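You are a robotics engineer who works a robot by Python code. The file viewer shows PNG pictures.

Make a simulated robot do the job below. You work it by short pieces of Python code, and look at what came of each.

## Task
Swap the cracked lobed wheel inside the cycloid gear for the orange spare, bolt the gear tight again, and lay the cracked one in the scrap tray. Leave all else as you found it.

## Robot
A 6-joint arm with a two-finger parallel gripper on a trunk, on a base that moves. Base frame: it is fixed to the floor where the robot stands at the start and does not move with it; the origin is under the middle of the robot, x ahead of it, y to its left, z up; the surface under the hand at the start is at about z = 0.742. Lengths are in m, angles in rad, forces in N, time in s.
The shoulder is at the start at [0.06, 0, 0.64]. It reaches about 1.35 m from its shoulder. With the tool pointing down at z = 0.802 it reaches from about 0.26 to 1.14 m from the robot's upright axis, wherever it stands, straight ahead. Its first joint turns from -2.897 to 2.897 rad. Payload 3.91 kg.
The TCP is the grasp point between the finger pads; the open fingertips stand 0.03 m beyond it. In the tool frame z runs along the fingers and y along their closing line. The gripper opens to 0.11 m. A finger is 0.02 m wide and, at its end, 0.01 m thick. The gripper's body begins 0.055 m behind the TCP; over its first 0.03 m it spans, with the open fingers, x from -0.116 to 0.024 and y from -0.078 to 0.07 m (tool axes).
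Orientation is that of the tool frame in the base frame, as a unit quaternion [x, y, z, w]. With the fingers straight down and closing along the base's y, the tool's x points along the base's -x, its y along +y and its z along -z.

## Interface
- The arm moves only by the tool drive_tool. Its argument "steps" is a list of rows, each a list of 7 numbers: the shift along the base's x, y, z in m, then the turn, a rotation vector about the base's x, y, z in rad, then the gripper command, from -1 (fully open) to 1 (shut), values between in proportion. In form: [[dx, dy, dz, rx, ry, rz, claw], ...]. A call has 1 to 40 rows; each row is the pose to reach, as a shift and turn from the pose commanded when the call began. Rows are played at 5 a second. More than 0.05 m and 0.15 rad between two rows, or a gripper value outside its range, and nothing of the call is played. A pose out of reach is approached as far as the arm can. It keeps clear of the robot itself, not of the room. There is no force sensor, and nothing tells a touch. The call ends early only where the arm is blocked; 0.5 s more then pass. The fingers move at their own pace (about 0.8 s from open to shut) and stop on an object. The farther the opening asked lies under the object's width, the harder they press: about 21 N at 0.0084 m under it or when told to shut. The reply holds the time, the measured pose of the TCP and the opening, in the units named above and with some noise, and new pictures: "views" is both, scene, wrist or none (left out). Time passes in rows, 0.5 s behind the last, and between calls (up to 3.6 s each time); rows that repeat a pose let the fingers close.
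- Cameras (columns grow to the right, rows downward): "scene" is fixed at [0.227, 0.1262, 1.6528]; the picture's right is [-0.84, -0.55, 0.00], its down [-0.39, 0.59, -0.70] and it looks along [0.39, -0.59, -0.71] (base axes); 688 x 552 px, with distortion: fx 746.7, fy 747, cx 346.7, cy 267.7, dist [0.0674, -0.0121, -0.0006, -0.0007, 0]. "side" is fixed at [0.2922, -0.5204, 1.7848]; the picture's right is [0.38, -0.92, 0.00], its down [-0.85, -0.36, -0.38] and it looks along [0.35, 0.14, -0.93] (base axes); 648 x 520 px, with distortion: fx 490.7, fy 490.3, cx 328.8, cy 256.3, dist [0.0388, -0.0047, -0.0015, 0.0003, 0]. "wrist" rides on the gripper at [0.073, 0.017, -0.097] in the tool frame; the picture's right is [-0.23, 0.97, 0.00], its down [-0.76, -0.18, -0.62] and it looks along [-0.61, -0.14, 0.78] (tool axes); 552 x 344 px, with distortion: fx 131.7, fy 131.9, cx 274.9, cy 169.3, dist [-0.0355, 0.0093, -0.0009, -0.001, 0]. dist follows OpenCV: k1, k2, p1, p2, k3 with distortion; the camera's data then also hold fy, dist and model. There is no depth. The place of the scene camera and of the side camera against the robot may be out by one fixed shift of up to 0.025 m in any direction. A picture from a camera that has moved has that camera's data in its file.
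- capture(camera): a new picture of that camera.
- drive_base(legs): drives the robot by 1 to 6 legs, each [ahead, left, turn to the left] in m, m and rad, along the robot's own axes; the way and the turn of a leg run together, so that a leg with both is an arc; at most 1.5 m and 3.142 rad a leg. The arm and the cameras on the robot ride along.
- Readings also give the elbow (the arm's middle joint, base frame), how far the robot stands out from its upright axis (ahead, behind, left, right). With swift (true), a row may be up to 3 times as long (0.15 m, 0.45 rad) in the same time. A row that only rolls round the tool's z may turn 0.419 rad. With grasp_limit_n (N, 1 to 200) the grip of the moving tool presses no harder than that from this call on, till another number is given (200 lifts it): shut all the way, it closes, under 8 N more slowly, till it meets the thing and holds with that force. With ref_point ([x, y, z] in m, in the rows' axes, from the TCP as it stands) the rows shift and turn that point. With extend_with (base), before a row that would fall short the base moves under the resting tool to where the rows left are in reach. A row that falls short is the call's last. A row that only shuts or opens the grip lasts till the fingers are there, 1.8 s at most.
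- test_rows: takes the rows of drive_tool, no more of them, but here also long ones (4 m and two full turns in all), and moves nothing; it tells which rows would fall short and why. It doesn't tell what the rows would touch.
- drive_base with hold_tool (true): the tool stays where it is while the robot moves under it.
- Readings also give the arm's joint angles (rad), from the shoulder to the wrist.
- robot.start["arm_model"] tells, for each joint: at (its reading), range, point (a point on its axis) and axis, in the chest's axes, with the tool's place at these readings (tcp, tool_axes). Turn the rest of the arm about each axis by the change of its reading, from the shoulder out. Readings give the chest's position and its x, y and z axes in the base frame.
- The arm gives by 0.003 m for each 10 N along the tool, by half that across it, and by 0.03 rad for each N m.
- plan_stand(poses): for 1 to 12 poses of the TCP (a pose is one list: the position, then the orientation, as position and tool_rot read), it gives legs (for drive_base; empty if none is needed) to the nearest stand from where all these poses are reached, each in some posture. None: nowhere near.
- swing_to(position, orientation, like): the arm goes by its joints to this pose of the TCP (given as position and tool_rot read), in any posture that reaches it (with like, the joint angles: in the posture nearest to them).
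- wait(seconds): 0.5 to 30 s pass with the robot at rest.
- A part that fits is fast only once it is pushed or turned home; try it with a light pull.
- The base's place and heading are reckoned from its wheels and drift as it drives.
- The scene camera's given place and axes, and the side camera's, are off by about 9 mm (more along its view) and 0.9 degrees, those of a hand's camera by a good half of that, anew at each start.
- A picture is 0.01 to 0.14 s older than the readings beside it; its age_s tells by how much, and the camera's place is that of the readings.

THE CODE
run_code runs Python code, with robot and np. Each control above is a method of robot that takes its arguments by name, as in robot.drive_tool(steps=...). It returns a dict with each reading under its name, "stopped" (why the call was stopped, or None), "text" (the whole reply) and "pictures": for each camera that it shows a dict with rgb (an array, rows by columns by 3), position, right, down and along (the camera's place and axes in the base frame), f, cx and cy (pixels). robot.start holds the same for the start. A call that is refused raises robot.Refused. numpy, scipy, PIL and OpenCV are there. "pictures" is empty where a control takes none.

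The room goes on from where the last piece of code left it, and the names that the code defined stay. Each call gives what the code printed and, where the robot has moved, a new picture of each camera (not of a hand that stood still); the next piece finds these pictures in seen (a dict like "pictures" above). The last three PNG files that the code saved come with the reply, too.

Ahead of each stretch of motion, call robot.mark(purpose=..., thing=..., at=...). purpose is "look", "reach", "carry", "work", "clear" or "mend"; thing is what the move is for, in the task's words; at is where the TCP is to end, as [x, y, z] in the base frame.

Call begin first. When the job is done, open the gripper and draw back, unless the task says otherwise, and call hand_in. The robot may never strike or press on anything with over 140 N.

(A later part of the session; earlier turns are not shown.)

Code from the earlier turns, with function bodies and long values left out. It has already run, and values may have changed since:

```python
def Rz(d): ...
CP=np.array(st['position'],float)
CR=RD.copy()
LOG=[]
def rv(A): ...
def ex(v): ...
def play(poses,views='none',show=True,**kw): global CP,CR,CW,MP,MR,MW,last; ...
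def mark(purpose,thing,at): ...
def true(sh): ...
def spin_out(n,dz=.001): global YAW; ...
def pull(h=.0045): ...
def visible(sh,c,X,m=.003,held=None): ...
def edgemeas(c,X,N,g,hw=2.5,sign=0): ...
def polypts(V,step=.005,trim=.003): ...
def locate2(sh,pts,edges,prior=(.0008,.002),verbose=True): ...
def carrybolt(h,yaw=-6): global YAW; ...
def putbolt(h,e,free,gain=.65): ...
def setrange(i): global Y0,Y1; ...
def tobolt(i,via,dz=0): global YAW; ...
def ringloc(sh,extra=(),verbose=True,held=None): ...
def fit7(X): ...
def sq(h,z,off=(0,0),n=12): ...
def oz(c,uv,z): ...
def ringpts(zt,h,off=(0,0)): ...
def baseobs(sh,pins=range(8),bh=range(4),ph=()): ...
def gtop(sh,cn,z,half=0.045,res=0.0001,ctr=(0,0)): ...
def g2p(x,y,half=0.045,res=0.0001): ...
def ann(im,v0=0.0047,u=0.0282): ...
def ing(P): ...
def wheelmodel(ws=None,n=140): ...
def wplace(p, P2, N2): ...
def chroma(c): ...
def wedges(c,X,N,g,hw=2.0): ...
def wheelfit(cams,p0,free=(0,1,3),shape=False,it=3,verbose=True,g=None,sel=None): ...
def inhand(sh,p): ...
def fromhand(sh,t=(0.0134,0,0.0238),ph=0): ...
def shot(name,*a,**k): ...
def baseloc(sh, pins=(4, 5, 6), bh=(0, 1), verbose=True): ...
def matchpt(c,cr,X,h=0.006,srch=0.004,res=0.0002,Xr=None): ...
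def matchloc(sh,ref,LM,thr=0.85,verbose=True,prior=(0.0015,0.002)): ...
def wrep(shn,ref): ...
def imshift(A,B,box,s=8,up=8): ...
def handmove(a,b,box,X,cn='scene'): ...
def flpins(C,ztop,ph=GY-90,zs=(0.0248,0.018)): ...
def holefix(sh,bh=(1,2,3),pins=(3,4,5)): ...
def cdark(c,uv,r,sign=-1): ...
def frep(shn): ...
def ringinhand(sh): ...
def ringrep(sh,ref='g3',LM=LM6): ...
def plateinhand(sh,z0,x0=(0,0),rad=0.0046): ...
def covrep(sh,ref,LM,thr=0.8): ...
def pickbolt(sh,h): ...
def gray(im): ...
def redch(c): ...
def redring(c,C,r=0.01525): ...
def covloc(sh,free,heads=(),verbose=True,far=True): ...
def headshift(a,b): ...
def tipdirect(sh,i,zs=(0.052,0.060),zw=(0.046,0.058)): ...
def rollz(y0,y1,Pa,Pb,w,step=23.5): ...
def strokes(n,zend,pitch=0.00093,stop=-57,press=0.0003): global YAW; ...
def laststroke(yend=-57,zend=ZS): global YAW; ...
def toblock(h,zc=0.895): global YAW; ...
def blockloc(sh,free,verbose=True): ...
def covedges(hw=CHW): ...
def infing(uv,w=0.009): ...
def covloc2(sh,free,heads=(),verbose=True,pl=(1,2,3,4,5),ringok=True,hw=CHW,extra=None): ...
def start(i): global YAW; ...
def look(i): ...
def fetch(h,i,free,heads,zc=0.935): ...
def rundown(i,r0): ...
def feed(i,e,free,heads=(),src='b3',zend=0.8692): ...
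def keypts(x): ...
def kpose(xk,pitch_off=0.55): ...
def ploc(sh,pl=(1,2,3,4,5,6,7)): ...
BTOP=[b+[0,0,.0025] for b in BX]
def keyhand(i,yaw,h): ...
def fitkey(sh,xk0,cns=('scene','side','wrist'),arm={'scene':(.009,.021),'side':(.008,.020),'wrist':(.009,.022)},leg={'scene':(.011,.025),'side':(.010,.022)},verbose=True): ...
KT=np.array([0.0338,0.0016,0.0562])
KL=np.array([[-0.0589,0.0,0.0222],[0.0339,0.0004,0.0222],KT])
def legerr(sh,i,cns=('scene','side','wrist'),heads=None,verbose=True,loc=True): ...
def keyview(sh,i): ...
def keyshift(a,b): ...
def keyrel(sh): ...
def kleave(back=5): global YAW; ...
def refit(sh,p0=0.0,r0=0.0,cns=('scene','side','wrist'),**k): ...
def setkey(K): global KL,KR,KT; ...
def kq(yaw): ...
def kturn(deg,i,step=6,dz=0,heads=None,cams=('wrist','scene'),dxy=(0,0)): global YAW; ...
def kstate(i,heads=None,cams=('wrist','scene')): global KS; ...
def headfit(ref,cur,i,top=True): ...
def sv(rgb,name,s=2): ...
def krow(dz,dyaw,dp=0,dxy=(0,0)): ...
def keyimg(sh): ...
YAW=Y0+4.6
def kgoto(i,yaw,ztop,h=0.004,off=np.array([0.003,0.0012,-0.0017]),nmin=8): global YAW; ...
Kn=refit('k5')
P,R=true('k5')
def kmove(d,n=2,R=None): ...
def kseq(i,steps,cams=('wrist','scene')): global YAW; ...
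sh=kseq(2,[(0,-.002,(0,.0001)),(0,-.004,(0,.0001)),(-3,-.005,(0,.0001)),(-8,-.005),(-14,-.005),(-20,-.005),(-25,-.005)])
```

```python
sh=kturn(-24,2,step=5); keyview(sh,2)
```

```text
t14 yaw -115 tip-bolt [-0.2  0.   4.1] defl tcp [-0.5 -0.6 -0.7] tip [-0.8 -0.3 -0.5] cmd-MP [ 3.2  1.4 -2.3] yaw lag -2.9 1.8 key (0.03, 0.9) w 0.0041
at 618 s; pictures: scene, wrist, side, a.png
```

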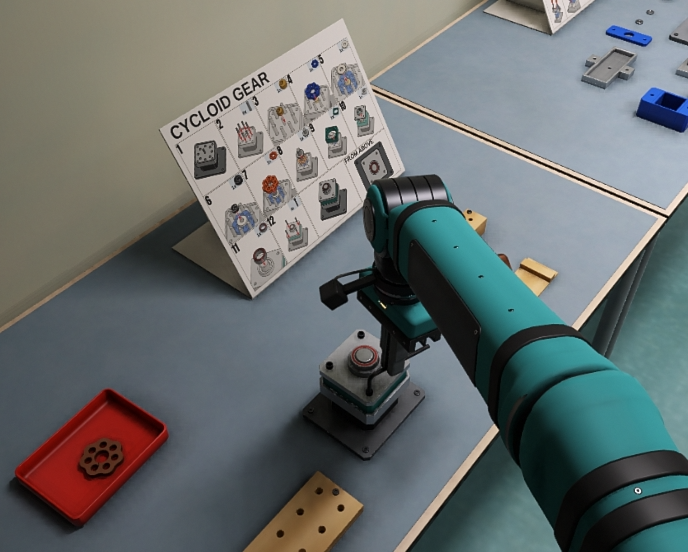

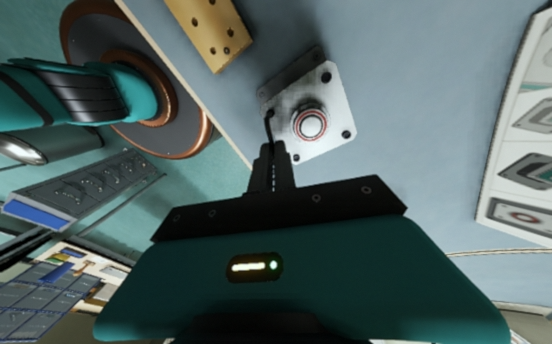

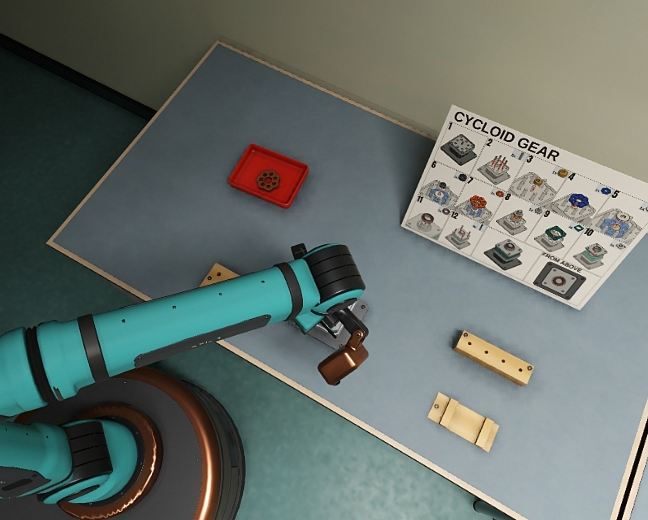

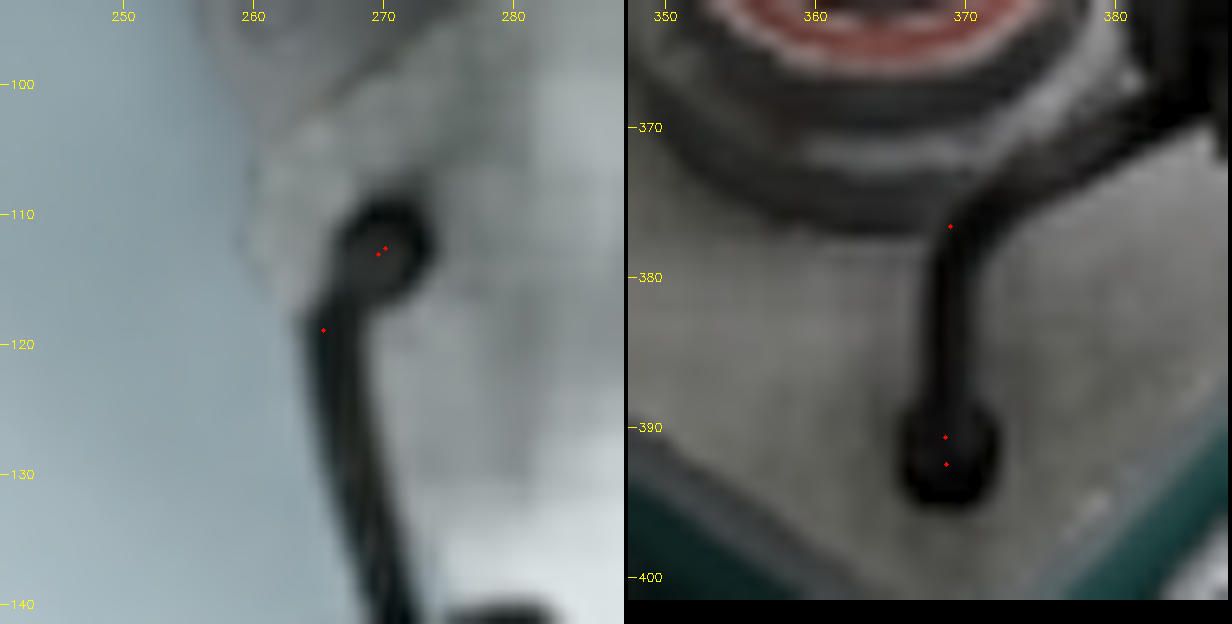

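```python
sh=kturn(-36,2,step=6,dz=-.0005); print(LOG[-1]['q'])
```

```text
t15 yaw -151 tip-bolt [-0.1  0.5  4.5] defl tcp [-0.6  0.7 -0.7] tip [-0.7  0.6 -0.7] cmd-MP [ 1.4  2.3 -3.8] yaw lag 6.5 5.3 key (-0.34, 0.3) w 0.0041
[0.777, -0.016, 0.0, 1.913, 0.136, 1.295, 1.806]
at 620 s; pictures: scene, wrist, side
```

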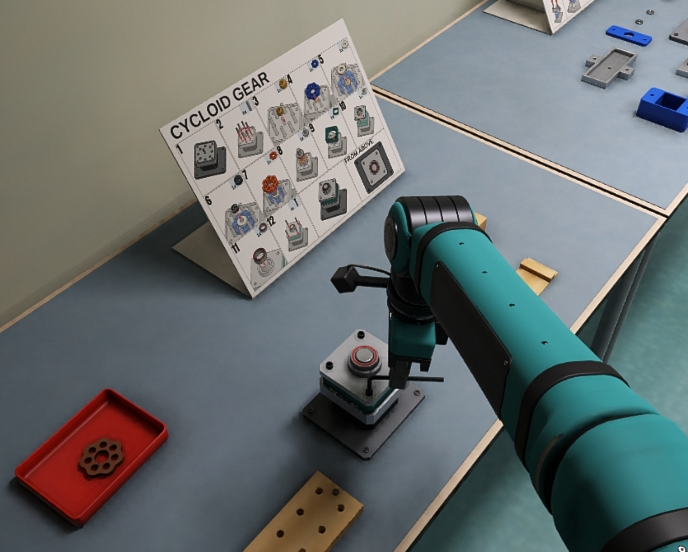

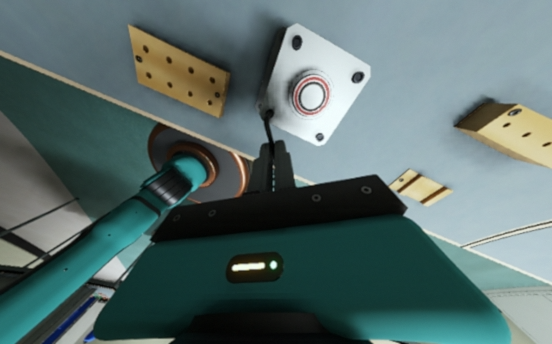

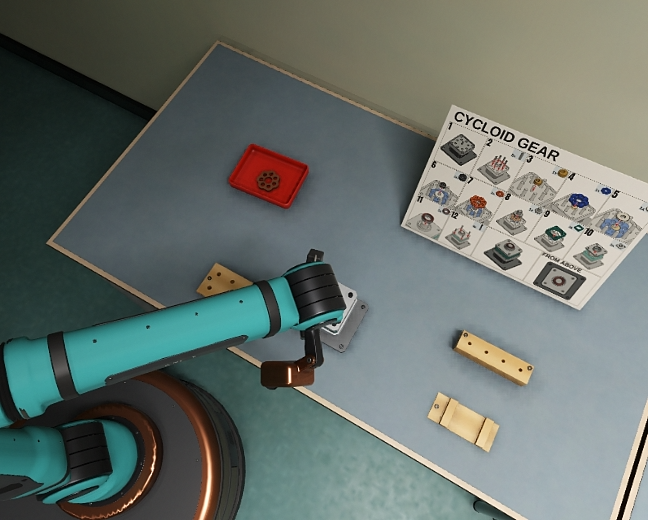

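```python
sh=kturn(-30,2,step=6); print(LOG[-1]['q'])
```

```text
t16 yaw -181 tip-bolt [0.3 1.6 4.2] defl tcp [-0.2  2.2 -0.9] tip [-0.2  2.1 -0.9] cmd-MP [ 2.3  3.3 -3.4] yaw lag 11.7 12.1 key (-1.0, -0.9) w 0.0044
[0.764, -0.068, 0.0, 1.967, 0.148, 1.218, 2.33]
at 621 s; pictures: scene, wrist, side
```

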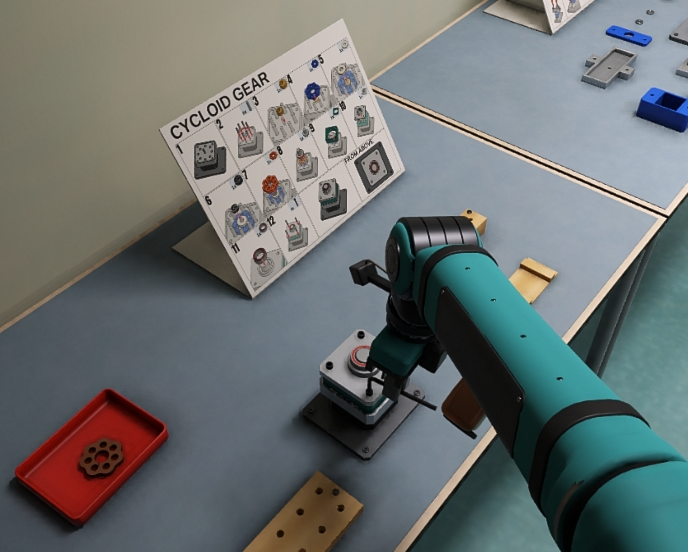

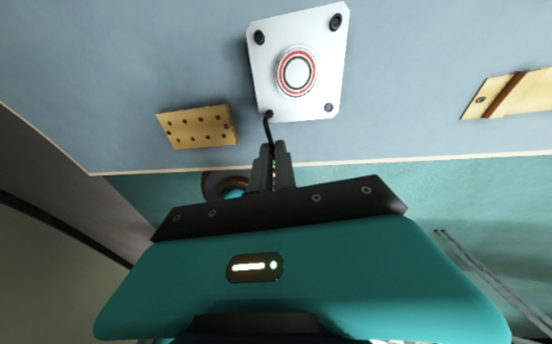

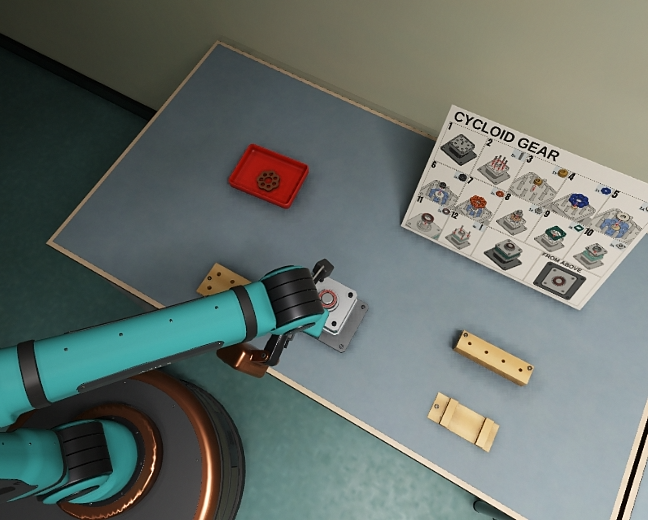

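```python
sh=kturn(-22,2,step=5.5); print(LOG[-1]['q'])
```

```text
t17 yaw -203 tip-bolt [0.8 3.2 3.9] defl tcp [ 0.5  3.4 -1.3] tip [ 0.4  3.8 -1.2] cmd-MP [ 3.2  4.4 -3.8] yaw lag 12.8 16.1 key (-1.79, -3.3) w 0.0057
[0.731, -0.099, 0.0, 1.998, 0.117, 1.159, 2.752]
at 623 s; pictures: scene, wrist, side
```

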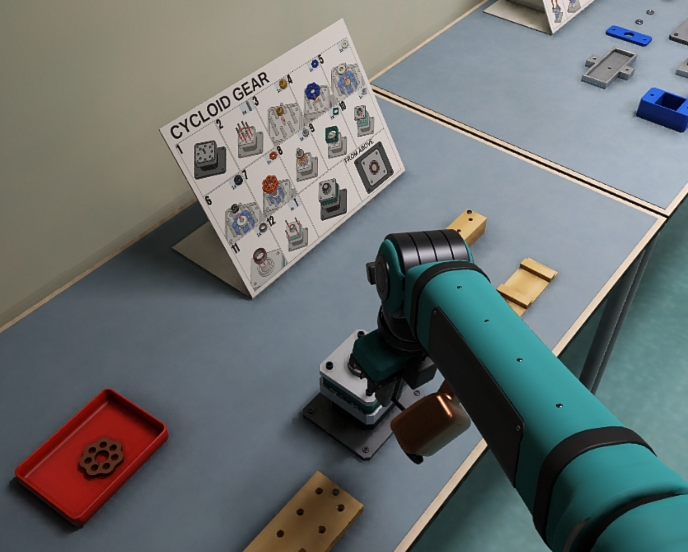

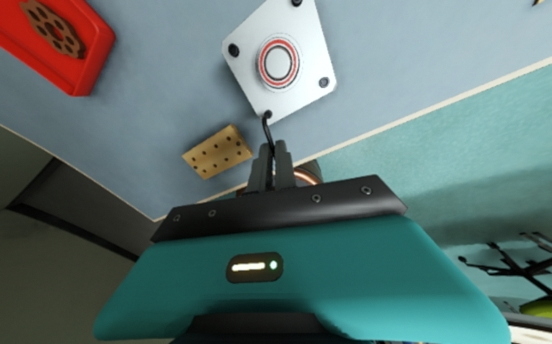

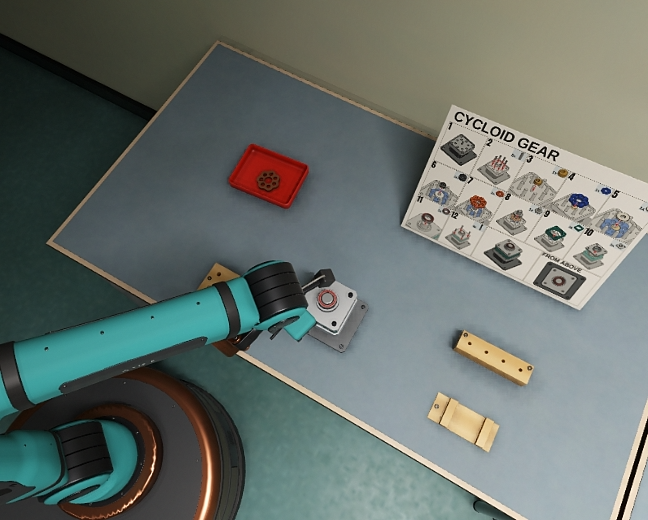

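```python
mark('carry','hex key',CP+[0,0,.006])
sh=kseq(2,[(3,0),(6,.001),(8,.0035),(9.5,.0052),(10.5,.006)]); keyview(sh,2)
```

```text
t18 yaw -192 tip-bolt [ 0.1 -1.4 -0.6] defl tcp [-0.1 -0.9  0.1] tip [-0.4 -0.9  0.3] cmd-MP [ 2.2  0.9 -1.6] yaw lag 0.3 0.2 key (-0.09, 0.7) w 0.0038
at 624 s; pictures: scene, wrist, side, a.png
```

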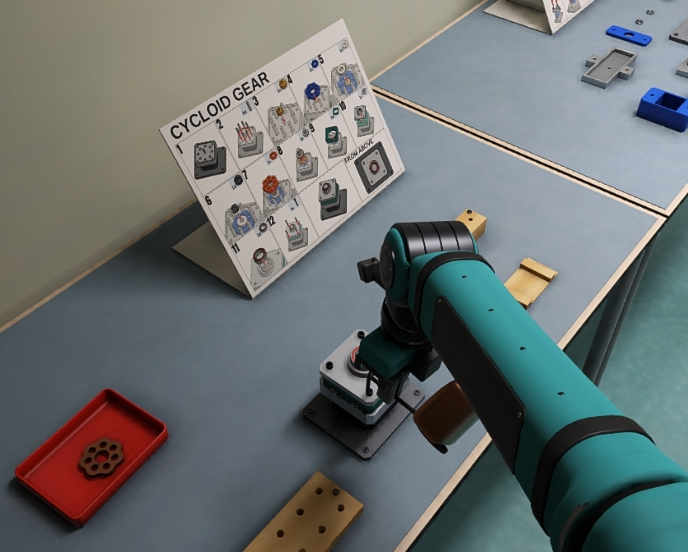

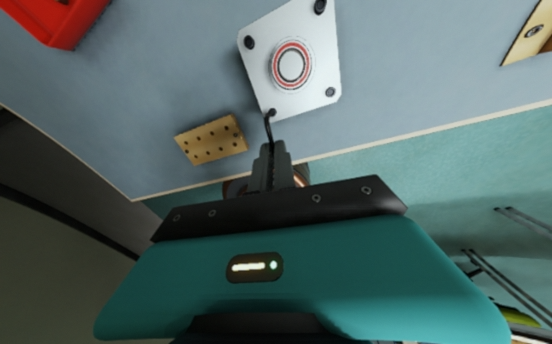

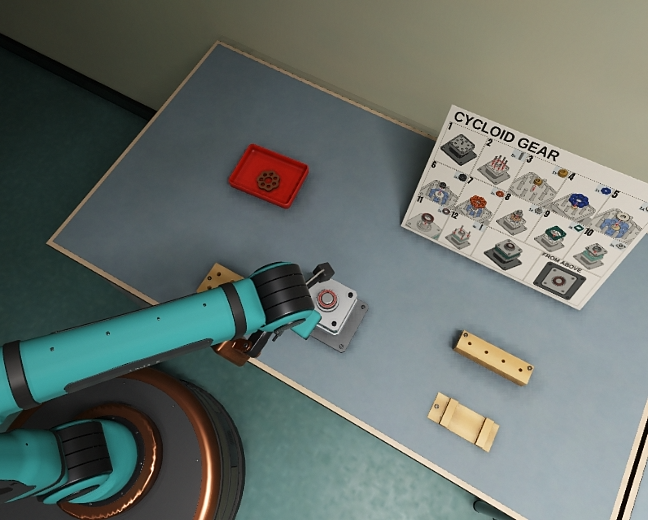

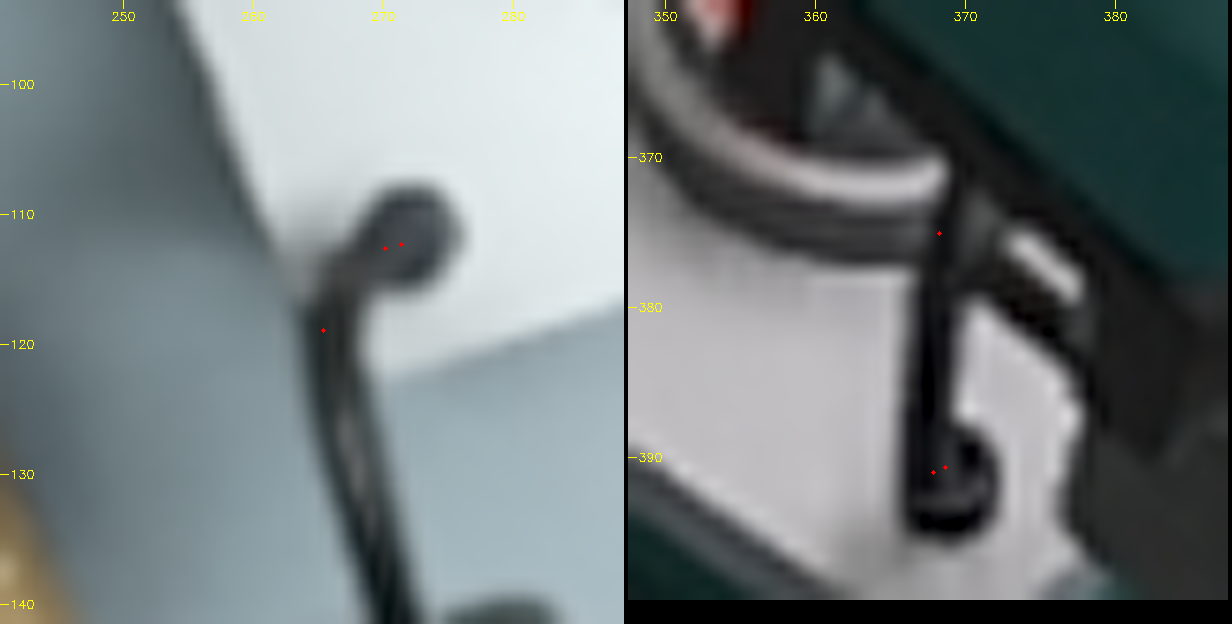

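```python
def kgoto(i,yaw,ztop,h=0.004,off=np.array([0.0035,0.0018,-0.0019]),nmin=8,rate=7.0):
    global YAW
    T0=CP+CR@KT; T1=BTOP[i]+[0,0,h]+off; Ra=CR.copy(); dR=rv(Ra@kq(YAW).T)
    n=max(int(np.ceil(abs(yaw-YAW)/rate))+3,nmin); rows=[]
    for k in range(1,n+1):
        t=k/n; s=0.5-0.5*np.cos(np.pi*np.clip((t-.08)/.84,0,1)); sy=0.65*t+0.35*(0.5-0.5*np.cos(np.pi*t))
        p=T0+(T1-T0)*s; base=T0[2]+(T1[2]-T0[2])*t; p[2]=base+(ztop-base)*min(1,np.sin(np.pi*t)*2.6)
        Q=ex(dR*(1-sy))@kq(YAW+(yaw-YAW)*sy); rows.append((p-Q@KT,Q,0.0))
    mark('carry','hex key',rows[-1][0])
    play(rows); YAW=yaw
kgoto(3,-72,0.850)
shot('k7',6,('wrist','scene','side')); covloc2('k7',(),[])
e=legerr('k7',3,loc=False); Kn=refit('k7'); P,R=true('k7'); print('tip-bolt (refit)',np.round((P+R@Kn[2]-BTOP[3])*1e3,1))
```

```text
t 628.6 pos [ 0.592  -0.3976  0.9055] err mm [-2.5 -1.9  2.6] rot mrad [3. 4. 1.] w 0.0038 q [0.639, 0.176, 0.0, 1.67, -0.005, 1.433, 0.613]
loc [-1.   0.4 -1.6  0.2  0.4 -0.2] pts [[2.1, -0.2]] edges [(20, 0.03), (9, -0.17), (20, -0.06), (13, 0.02)]
k7 tip-bolt by hand [-0.63 -0.17  2.79] fused [-0.83 -0.31  2.79] [('scene', -0.37, 0.11, 4.5, np.True_), ('side', -0.03, 0.04, 2.6, np.True_)] cmd-true [ 3.8  2.1 -0.5] cmd-MP [ 2.5  1.9 -2.6] w 0.0038
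[('scene', True, 0.28, 4.4), ('scene', False, 0.0, 4.4), ('side', True, -0.66, 3.2), ('side', False, -0.0, 2.6), ('wrist', True, -0.02, 4.8)] [-71.9  -0.3  -2. ]
corner [34.83  0.53 25.81] tip [30.82  2.35 59.52] arm [-0.993 -0.007 -0.118] leg [-0.118  0.054  0.992]
tip-bolt (refit) [-1.2 -0.7  4.9]
at 629 s; pictures: scene, wrist, side, a.png
```

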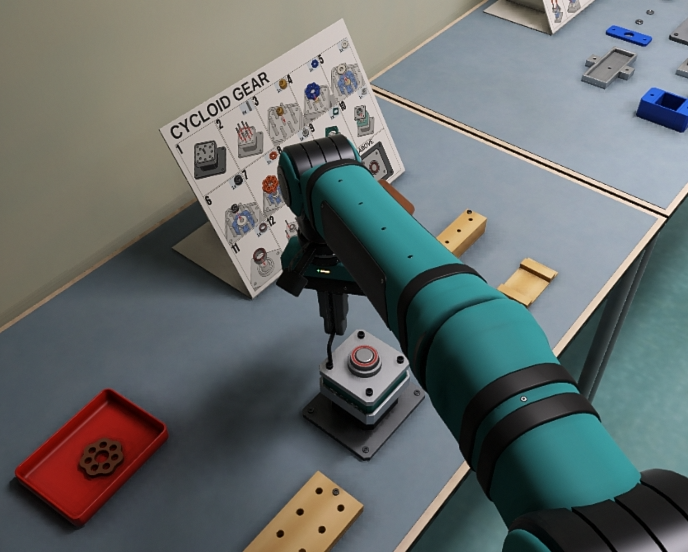

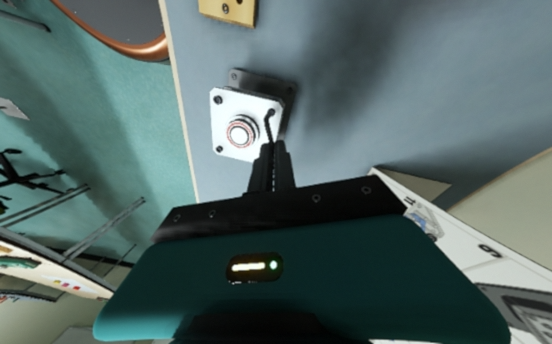

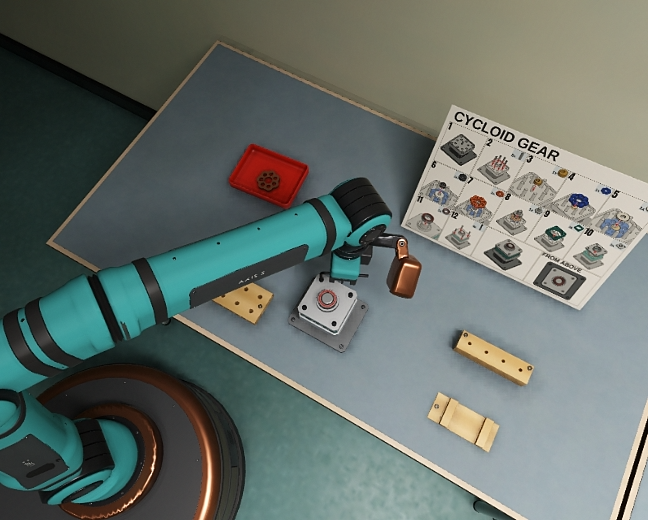

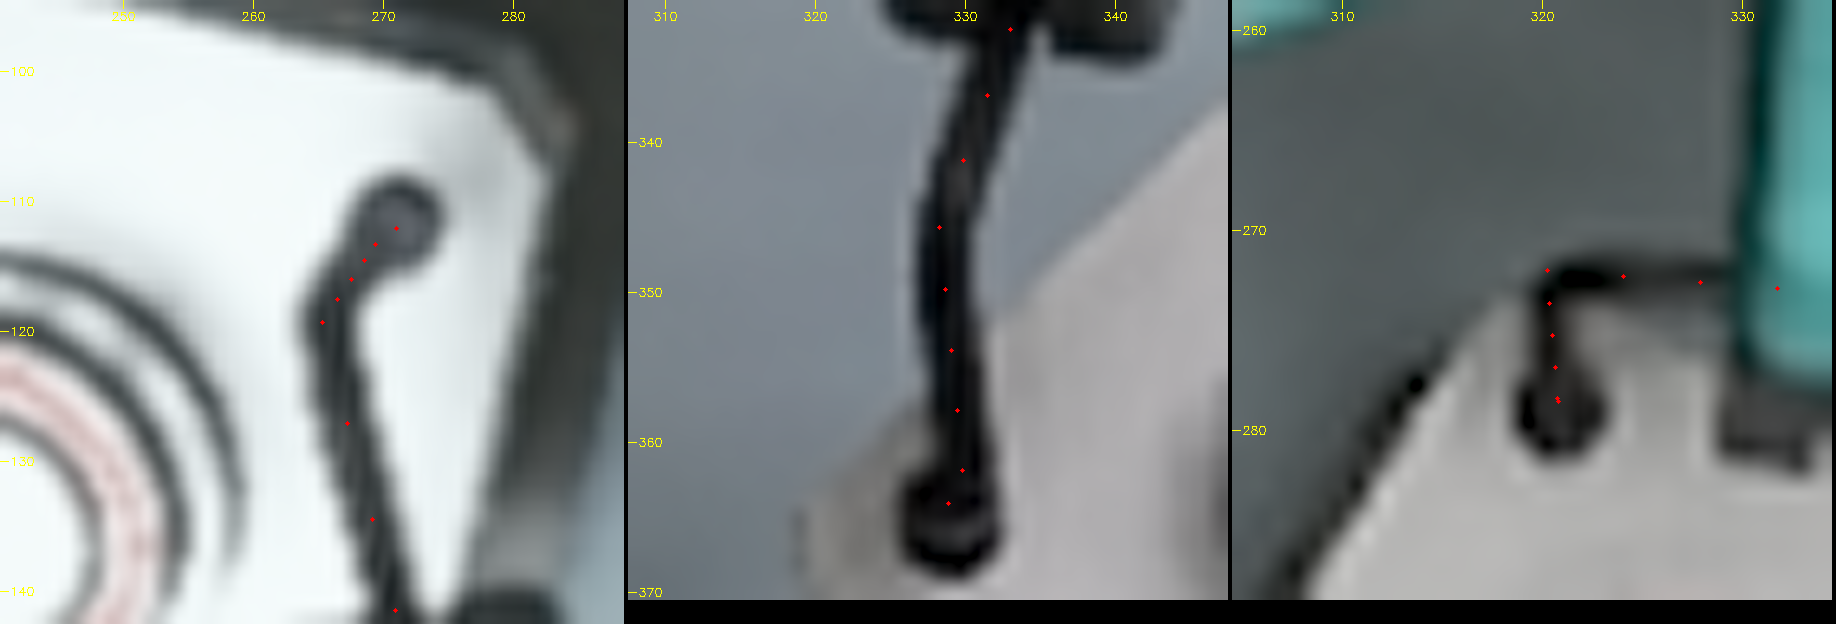

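```python
K=Kn+[0,0,.0017]; K[2,1]=0.0025; setkey(K); print(KT)
mark('work','bolts',CP+[.001,.0005,-.009])
kmove([.0010,.0005,-.0036],3,R=kq(YAW))
shot('k8',6,('wrist','scene','side')); covloc2('k8',(),[]); e=legerr('k8',3,loc=False); keyview('k8',3)
```

```text
[0.0308 0.0025 0.0612]
t 629.6 pos [ 0.5927 -0.3975  0.9012] err mm [-1.5 -1.3  2.2] rot mrad [-6.  2.  6.] w 0.0038 q [0.646, 0.173, 0.0, 1.681, 0.016, 1.412, 0.6]
loc [-1.4 -0.1 -1.8  0.3  0.4 -0.2] pts [[1.4, 0.4]] edges [(20, 0.02), (9, -0.25), (20, -0.08), (14, -0.03)]
Traceback (most recent call last):
  File "code199", line 4, in <module>
    shot('k8',6,('wrist','scene','side')); covloc2('k8',(),[]); e=legerr('k8',3,loc=False); keyview('k8',3)
                                                                  ~~~~~~^^^^^^^^^^^^^^^^^^
  File "code165", line 13, in legerr
    rr=np.ravel(ray(c,q)); n=np.cross(rr,b); n/=np.linalg.norm(n); ds.append((c['position']-Cn)@n*1e3)
                ~~~^^^^^
  File "code3", line 7, in ray
    n=cv2.undistortPointsIter(uv,K(p),np.array(p['dist'],float),None,None,(3,100,1e-9)).reshape(-1,2)
                                 ~^^^
TypeError: 'numpy.ndarray' object is not callable
at 630 s; pictures: scene, wrist, side
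```

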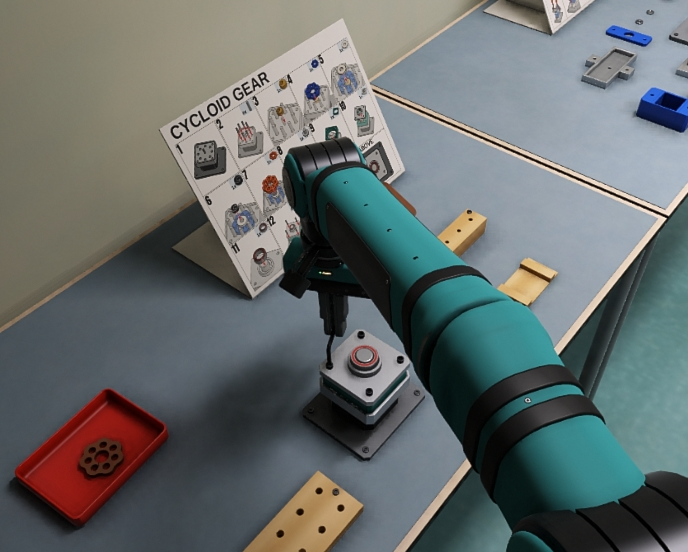

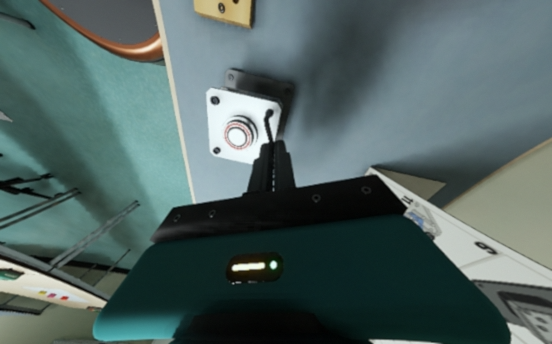

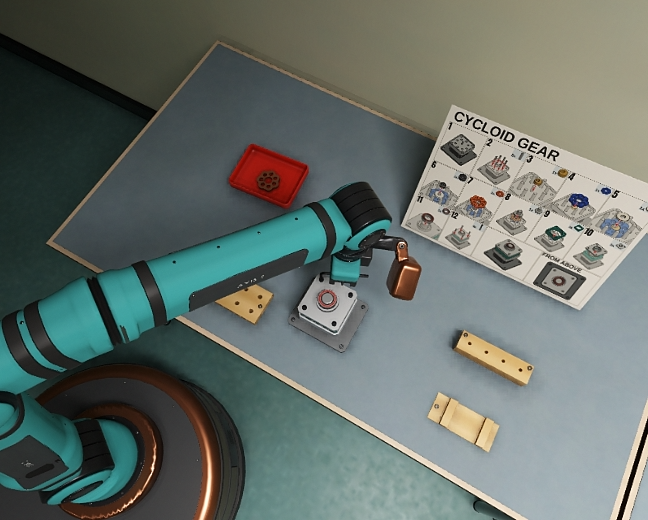

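```python
import linecache
src=''.join(linecache.getlines('code3')); i=src.find('def K('); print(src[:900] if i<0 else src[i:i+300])
def K(p): return np.array([[p['f'],0,p['cx']],[0,p.get('fy',p['f']),p['cy']],[0,0,1.0]])
covloc2('k8',(),[]); e=legerr('k8',3,loc=False); keyview('k8',3)
```

```text
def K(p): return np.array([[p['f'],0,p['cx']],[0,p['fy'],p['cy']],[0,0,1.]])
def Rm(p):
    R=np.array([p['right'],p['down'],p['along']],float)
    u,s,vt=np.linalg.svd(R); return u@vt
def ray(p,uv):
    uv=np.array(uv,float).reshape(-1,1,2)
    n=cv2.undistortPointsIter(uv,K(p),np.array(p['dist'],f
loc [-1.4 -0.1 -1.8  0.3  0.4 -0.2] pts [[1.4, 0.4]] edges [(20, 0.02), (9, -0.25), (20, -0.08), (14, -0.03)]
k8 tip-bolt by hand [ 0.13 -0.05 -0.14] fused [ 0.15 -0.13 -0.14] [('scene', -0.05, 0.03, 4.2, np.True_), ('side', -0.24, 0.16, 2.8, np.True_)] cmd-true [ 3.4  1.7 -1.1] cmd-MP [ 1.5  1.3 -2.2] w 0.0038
at 630 s; pictures: a.png
```

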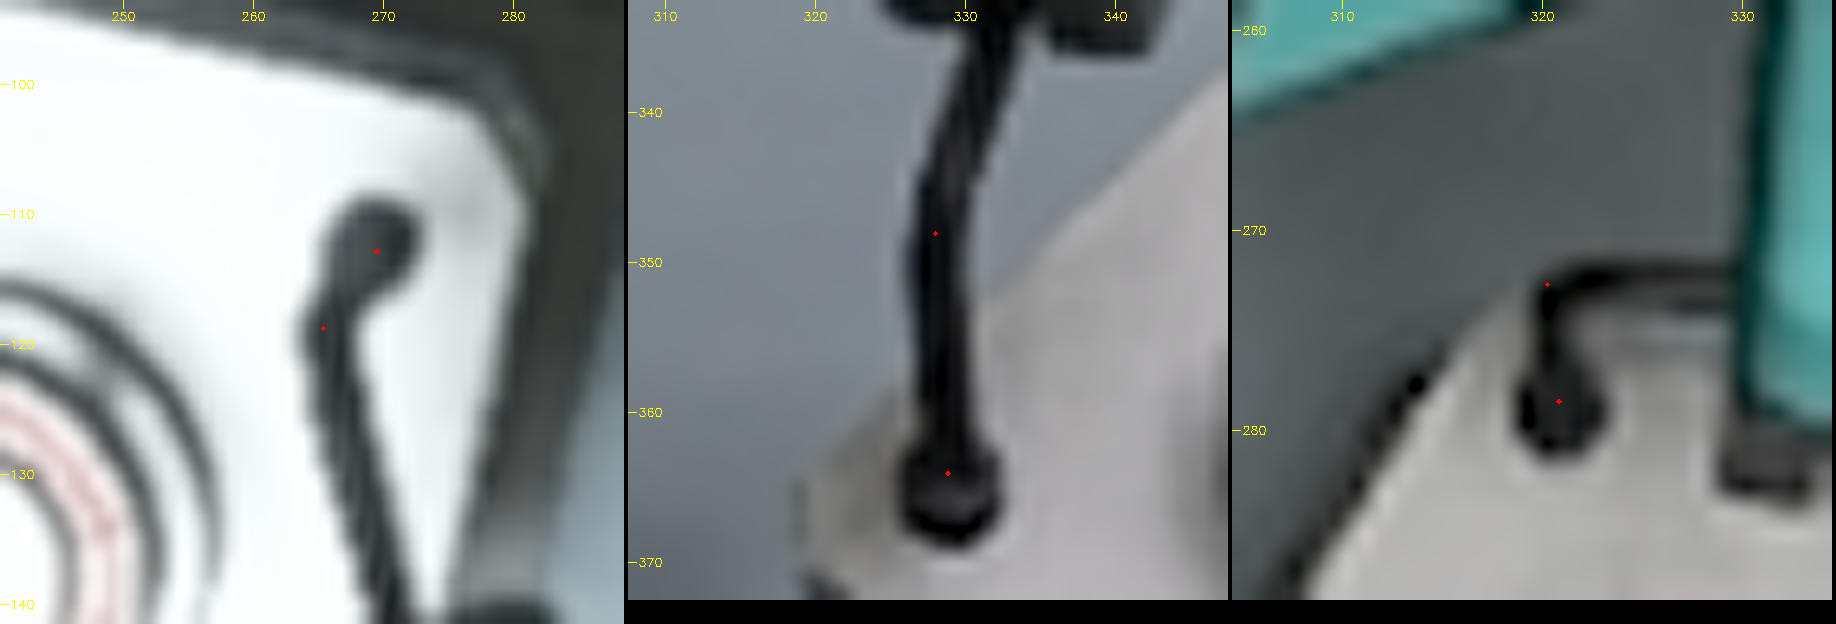

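```python
sh=kseq(3,[(0,-.002),(0,-.004),(-3,-.0047),(-7,-.0047),(-12,-.0047),(-17,-.0047),(-22,-.0047)]); keyview(sh,3)
```

```text
t19 yaw -94 tip-bolt [-0.6  1.   5.2] defl tcp [-0.7  0.9  1.1] tip [-0.9  0.5  1.2] cmd-MP [-0.   1.6 -0.6] yaw lag 14.5 16.5 key (-0.03, 1.3) w 0.0043
at 632 s; pictures: scene, wrist, side, a.png
```

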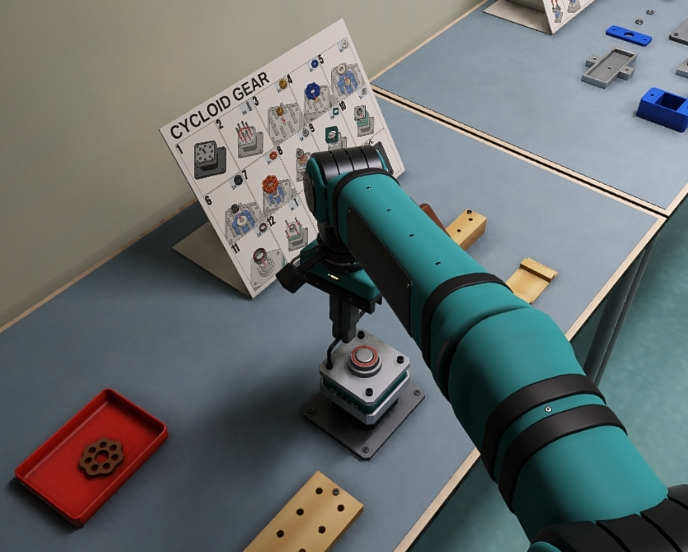

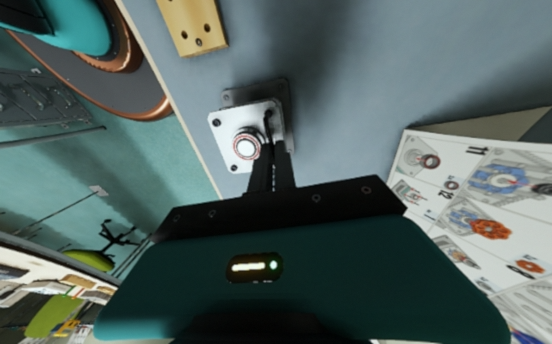

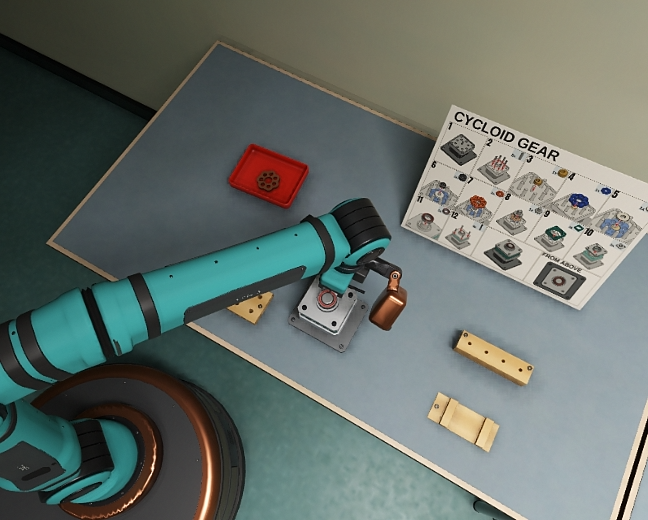

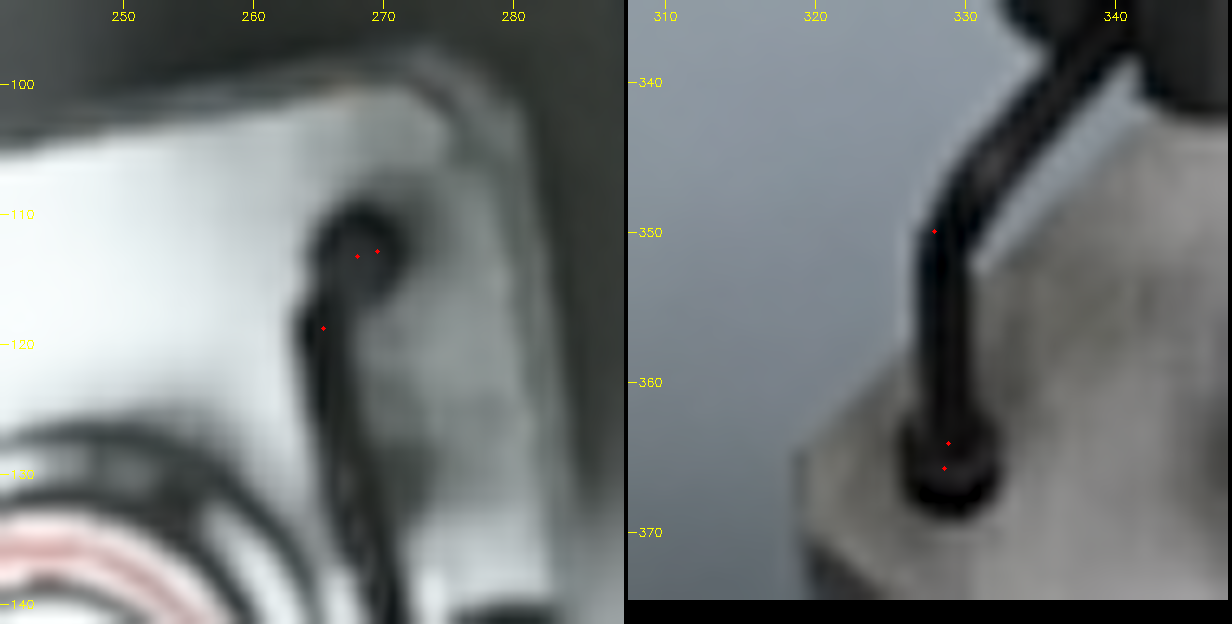

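```python
sh=kturn(-16,3,step=4,dz=-.0003)
```

```text
t20 yaw -110 tip-bolt [0.3 3.7 3.6] defl tcp [-0.1  2.9 -0.7] tip [-0.1  3.2 -0.7] cmd-MP [-0.5  1.7 -3.6] yaw lag 10.2 11.8 key (-1.64, 3.6) w 0.0056
at 633 s; pictures: scene, wrist, side
```

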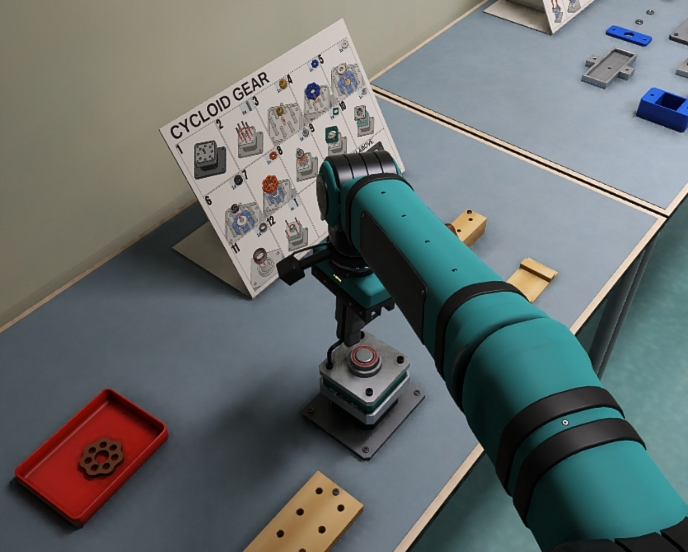

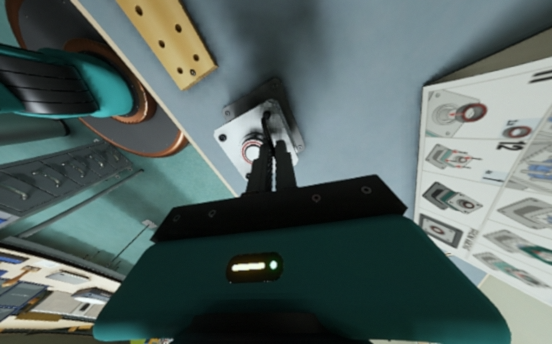

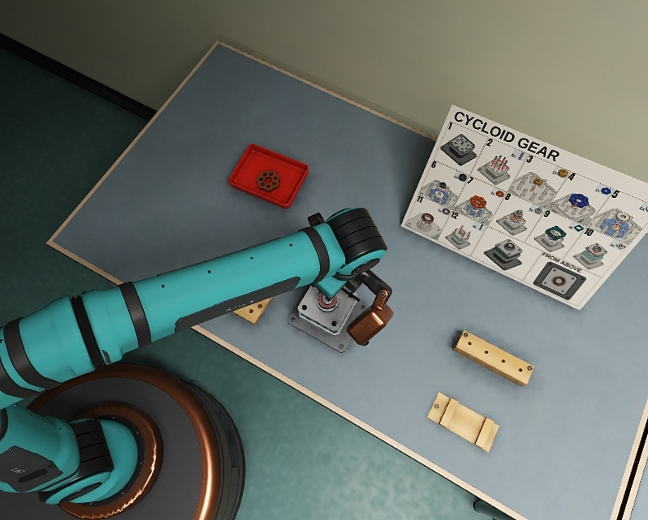

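```python
sh=kturn(-3,3,step=3)
mark('carry','hex key',CP+[0,0,.006])
sh=kseq(3,[(3,0),(6,.001),(8,.0035),(9.5,.0052),(10.5,.0062)]); keyview(sh,3)
```

```text
t21 yaw -113 tip-bolt [0.2 4.  4. ] defl tcp [-0.1  3.4 -0.4] tip [-0.2  3.6 -0.3] cmd-MP [-1.6  1.5 -2.1] yaw lag 10.5 13.5 key (-1.75, 3.4) w 0.006
t22 yaw -102 tip-bolt [-0.6 -0.9 -0.9] defl tcp [-1.1 -1.5  1.2] tip [-0.9 -1.4  1. ] cmd-MP [ 2.7  2.6 -1.9] yaw lag -2.8 0.3 key (-0.19, 4.9) w 0.0042
at 635 s; pictures: scene, wrist, side, a.png
```

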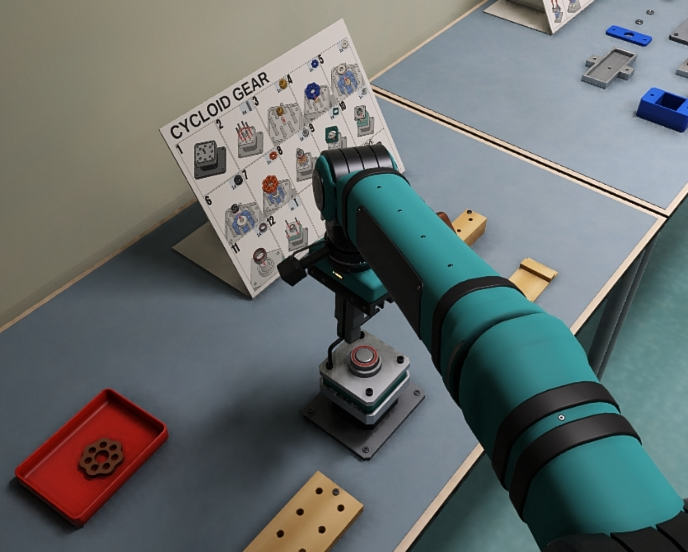

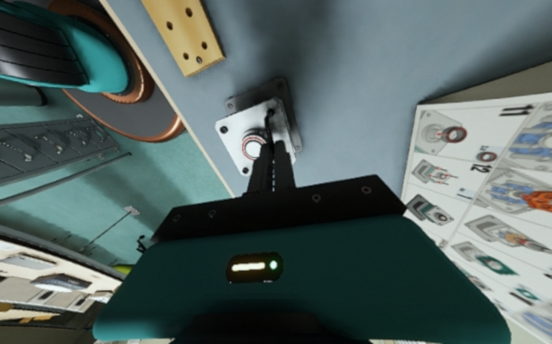

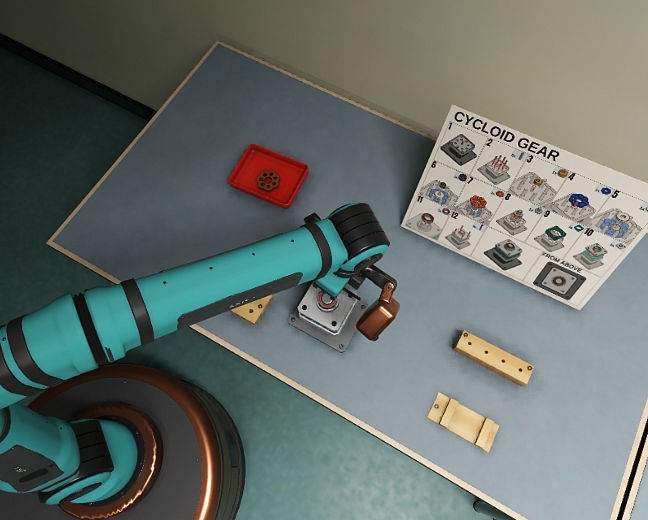

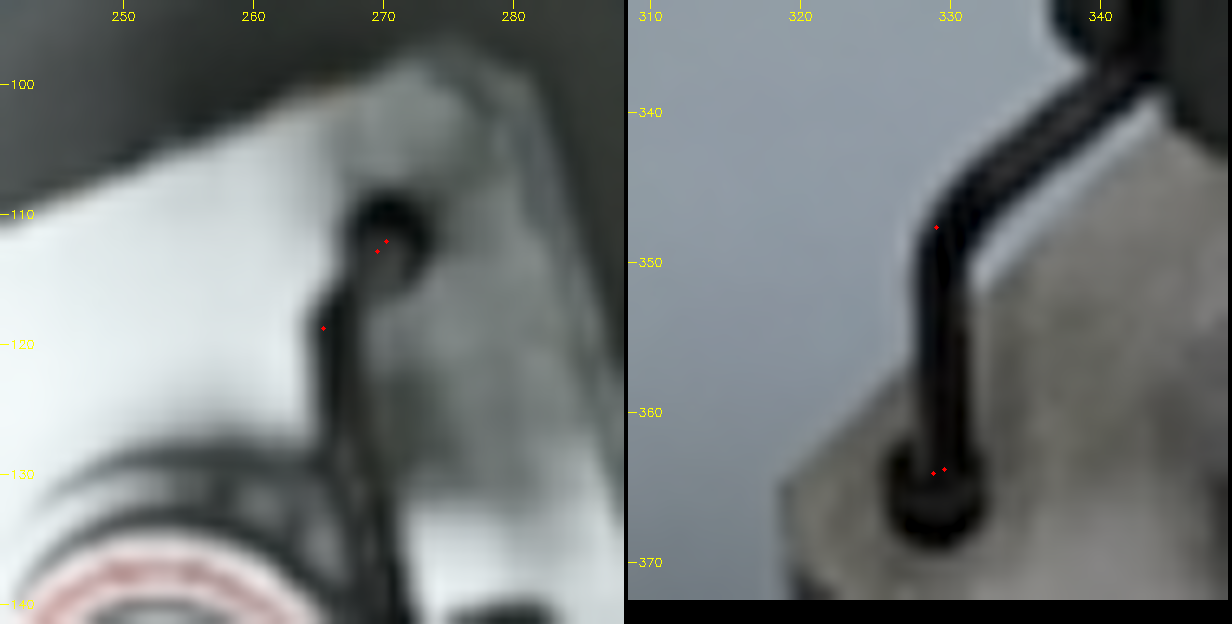

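```python
kgoto(0,-6,0.850,off=np.array([0.004,0.0019,-0.0019]))
shot('k9',6,('wrist','scene','side')); covloc2('k9',(),[])
e=legerr('k9',0,loc=False); Kn=refit('k9'); P,R=true('k9'); print('tip-bolt (refit)',np.round((P+R@Kn[2]-BTOP[0])*1e3,1))
```

```text
t 639.1 pos [ 0.6112 -0.4317  0.9033] err mm [-0.8 -1.5  1.1] rot mrad [-4.  1. -3.] w 0.0042 q [0.632, 0.211, 0.0, 1.627, -0.115, 1.374, -0.501]
loc [-0.3 -0.9  0.1  0.2  1.5  0.1] pts [[-0.0, 3.1]] edges [(17, 0.14), (20, 0.01), (20, -0.11), (20, -0.15)]
k9 tip-bolt by hand [1.16 0.12 3.26] fused [1.64 0.21 3.26] [('scene', 0.71, 0.11, 4.0, np.True_), ('side', -0.45, 0.06, 2.7, np.True_)] cmd-true [ 2.7  1.6 -1. ] cmd-MP [ 0.8  1.5 -1.1] w 0.0042
[('scene', True, -0.0, 4.2), ('scene', False, 0.0, 4.0), ('side', True, -0.0, 2.9), ('side', False, 0.01, 2.7), ('wrist', True, 0.01, 5.1)] [-6.1 -0.6  0.3]
corner [34.02  0.33 28.21] tip [29.58  2.62 61.84] arm [-0.991 -0.008 -0.13 ] leg [-0.131  0.067  0.989]
tip-bolt (refit) [2.3 0.1 2.5]
at 639 s; pictures: scene, wrist, side, a.png
```

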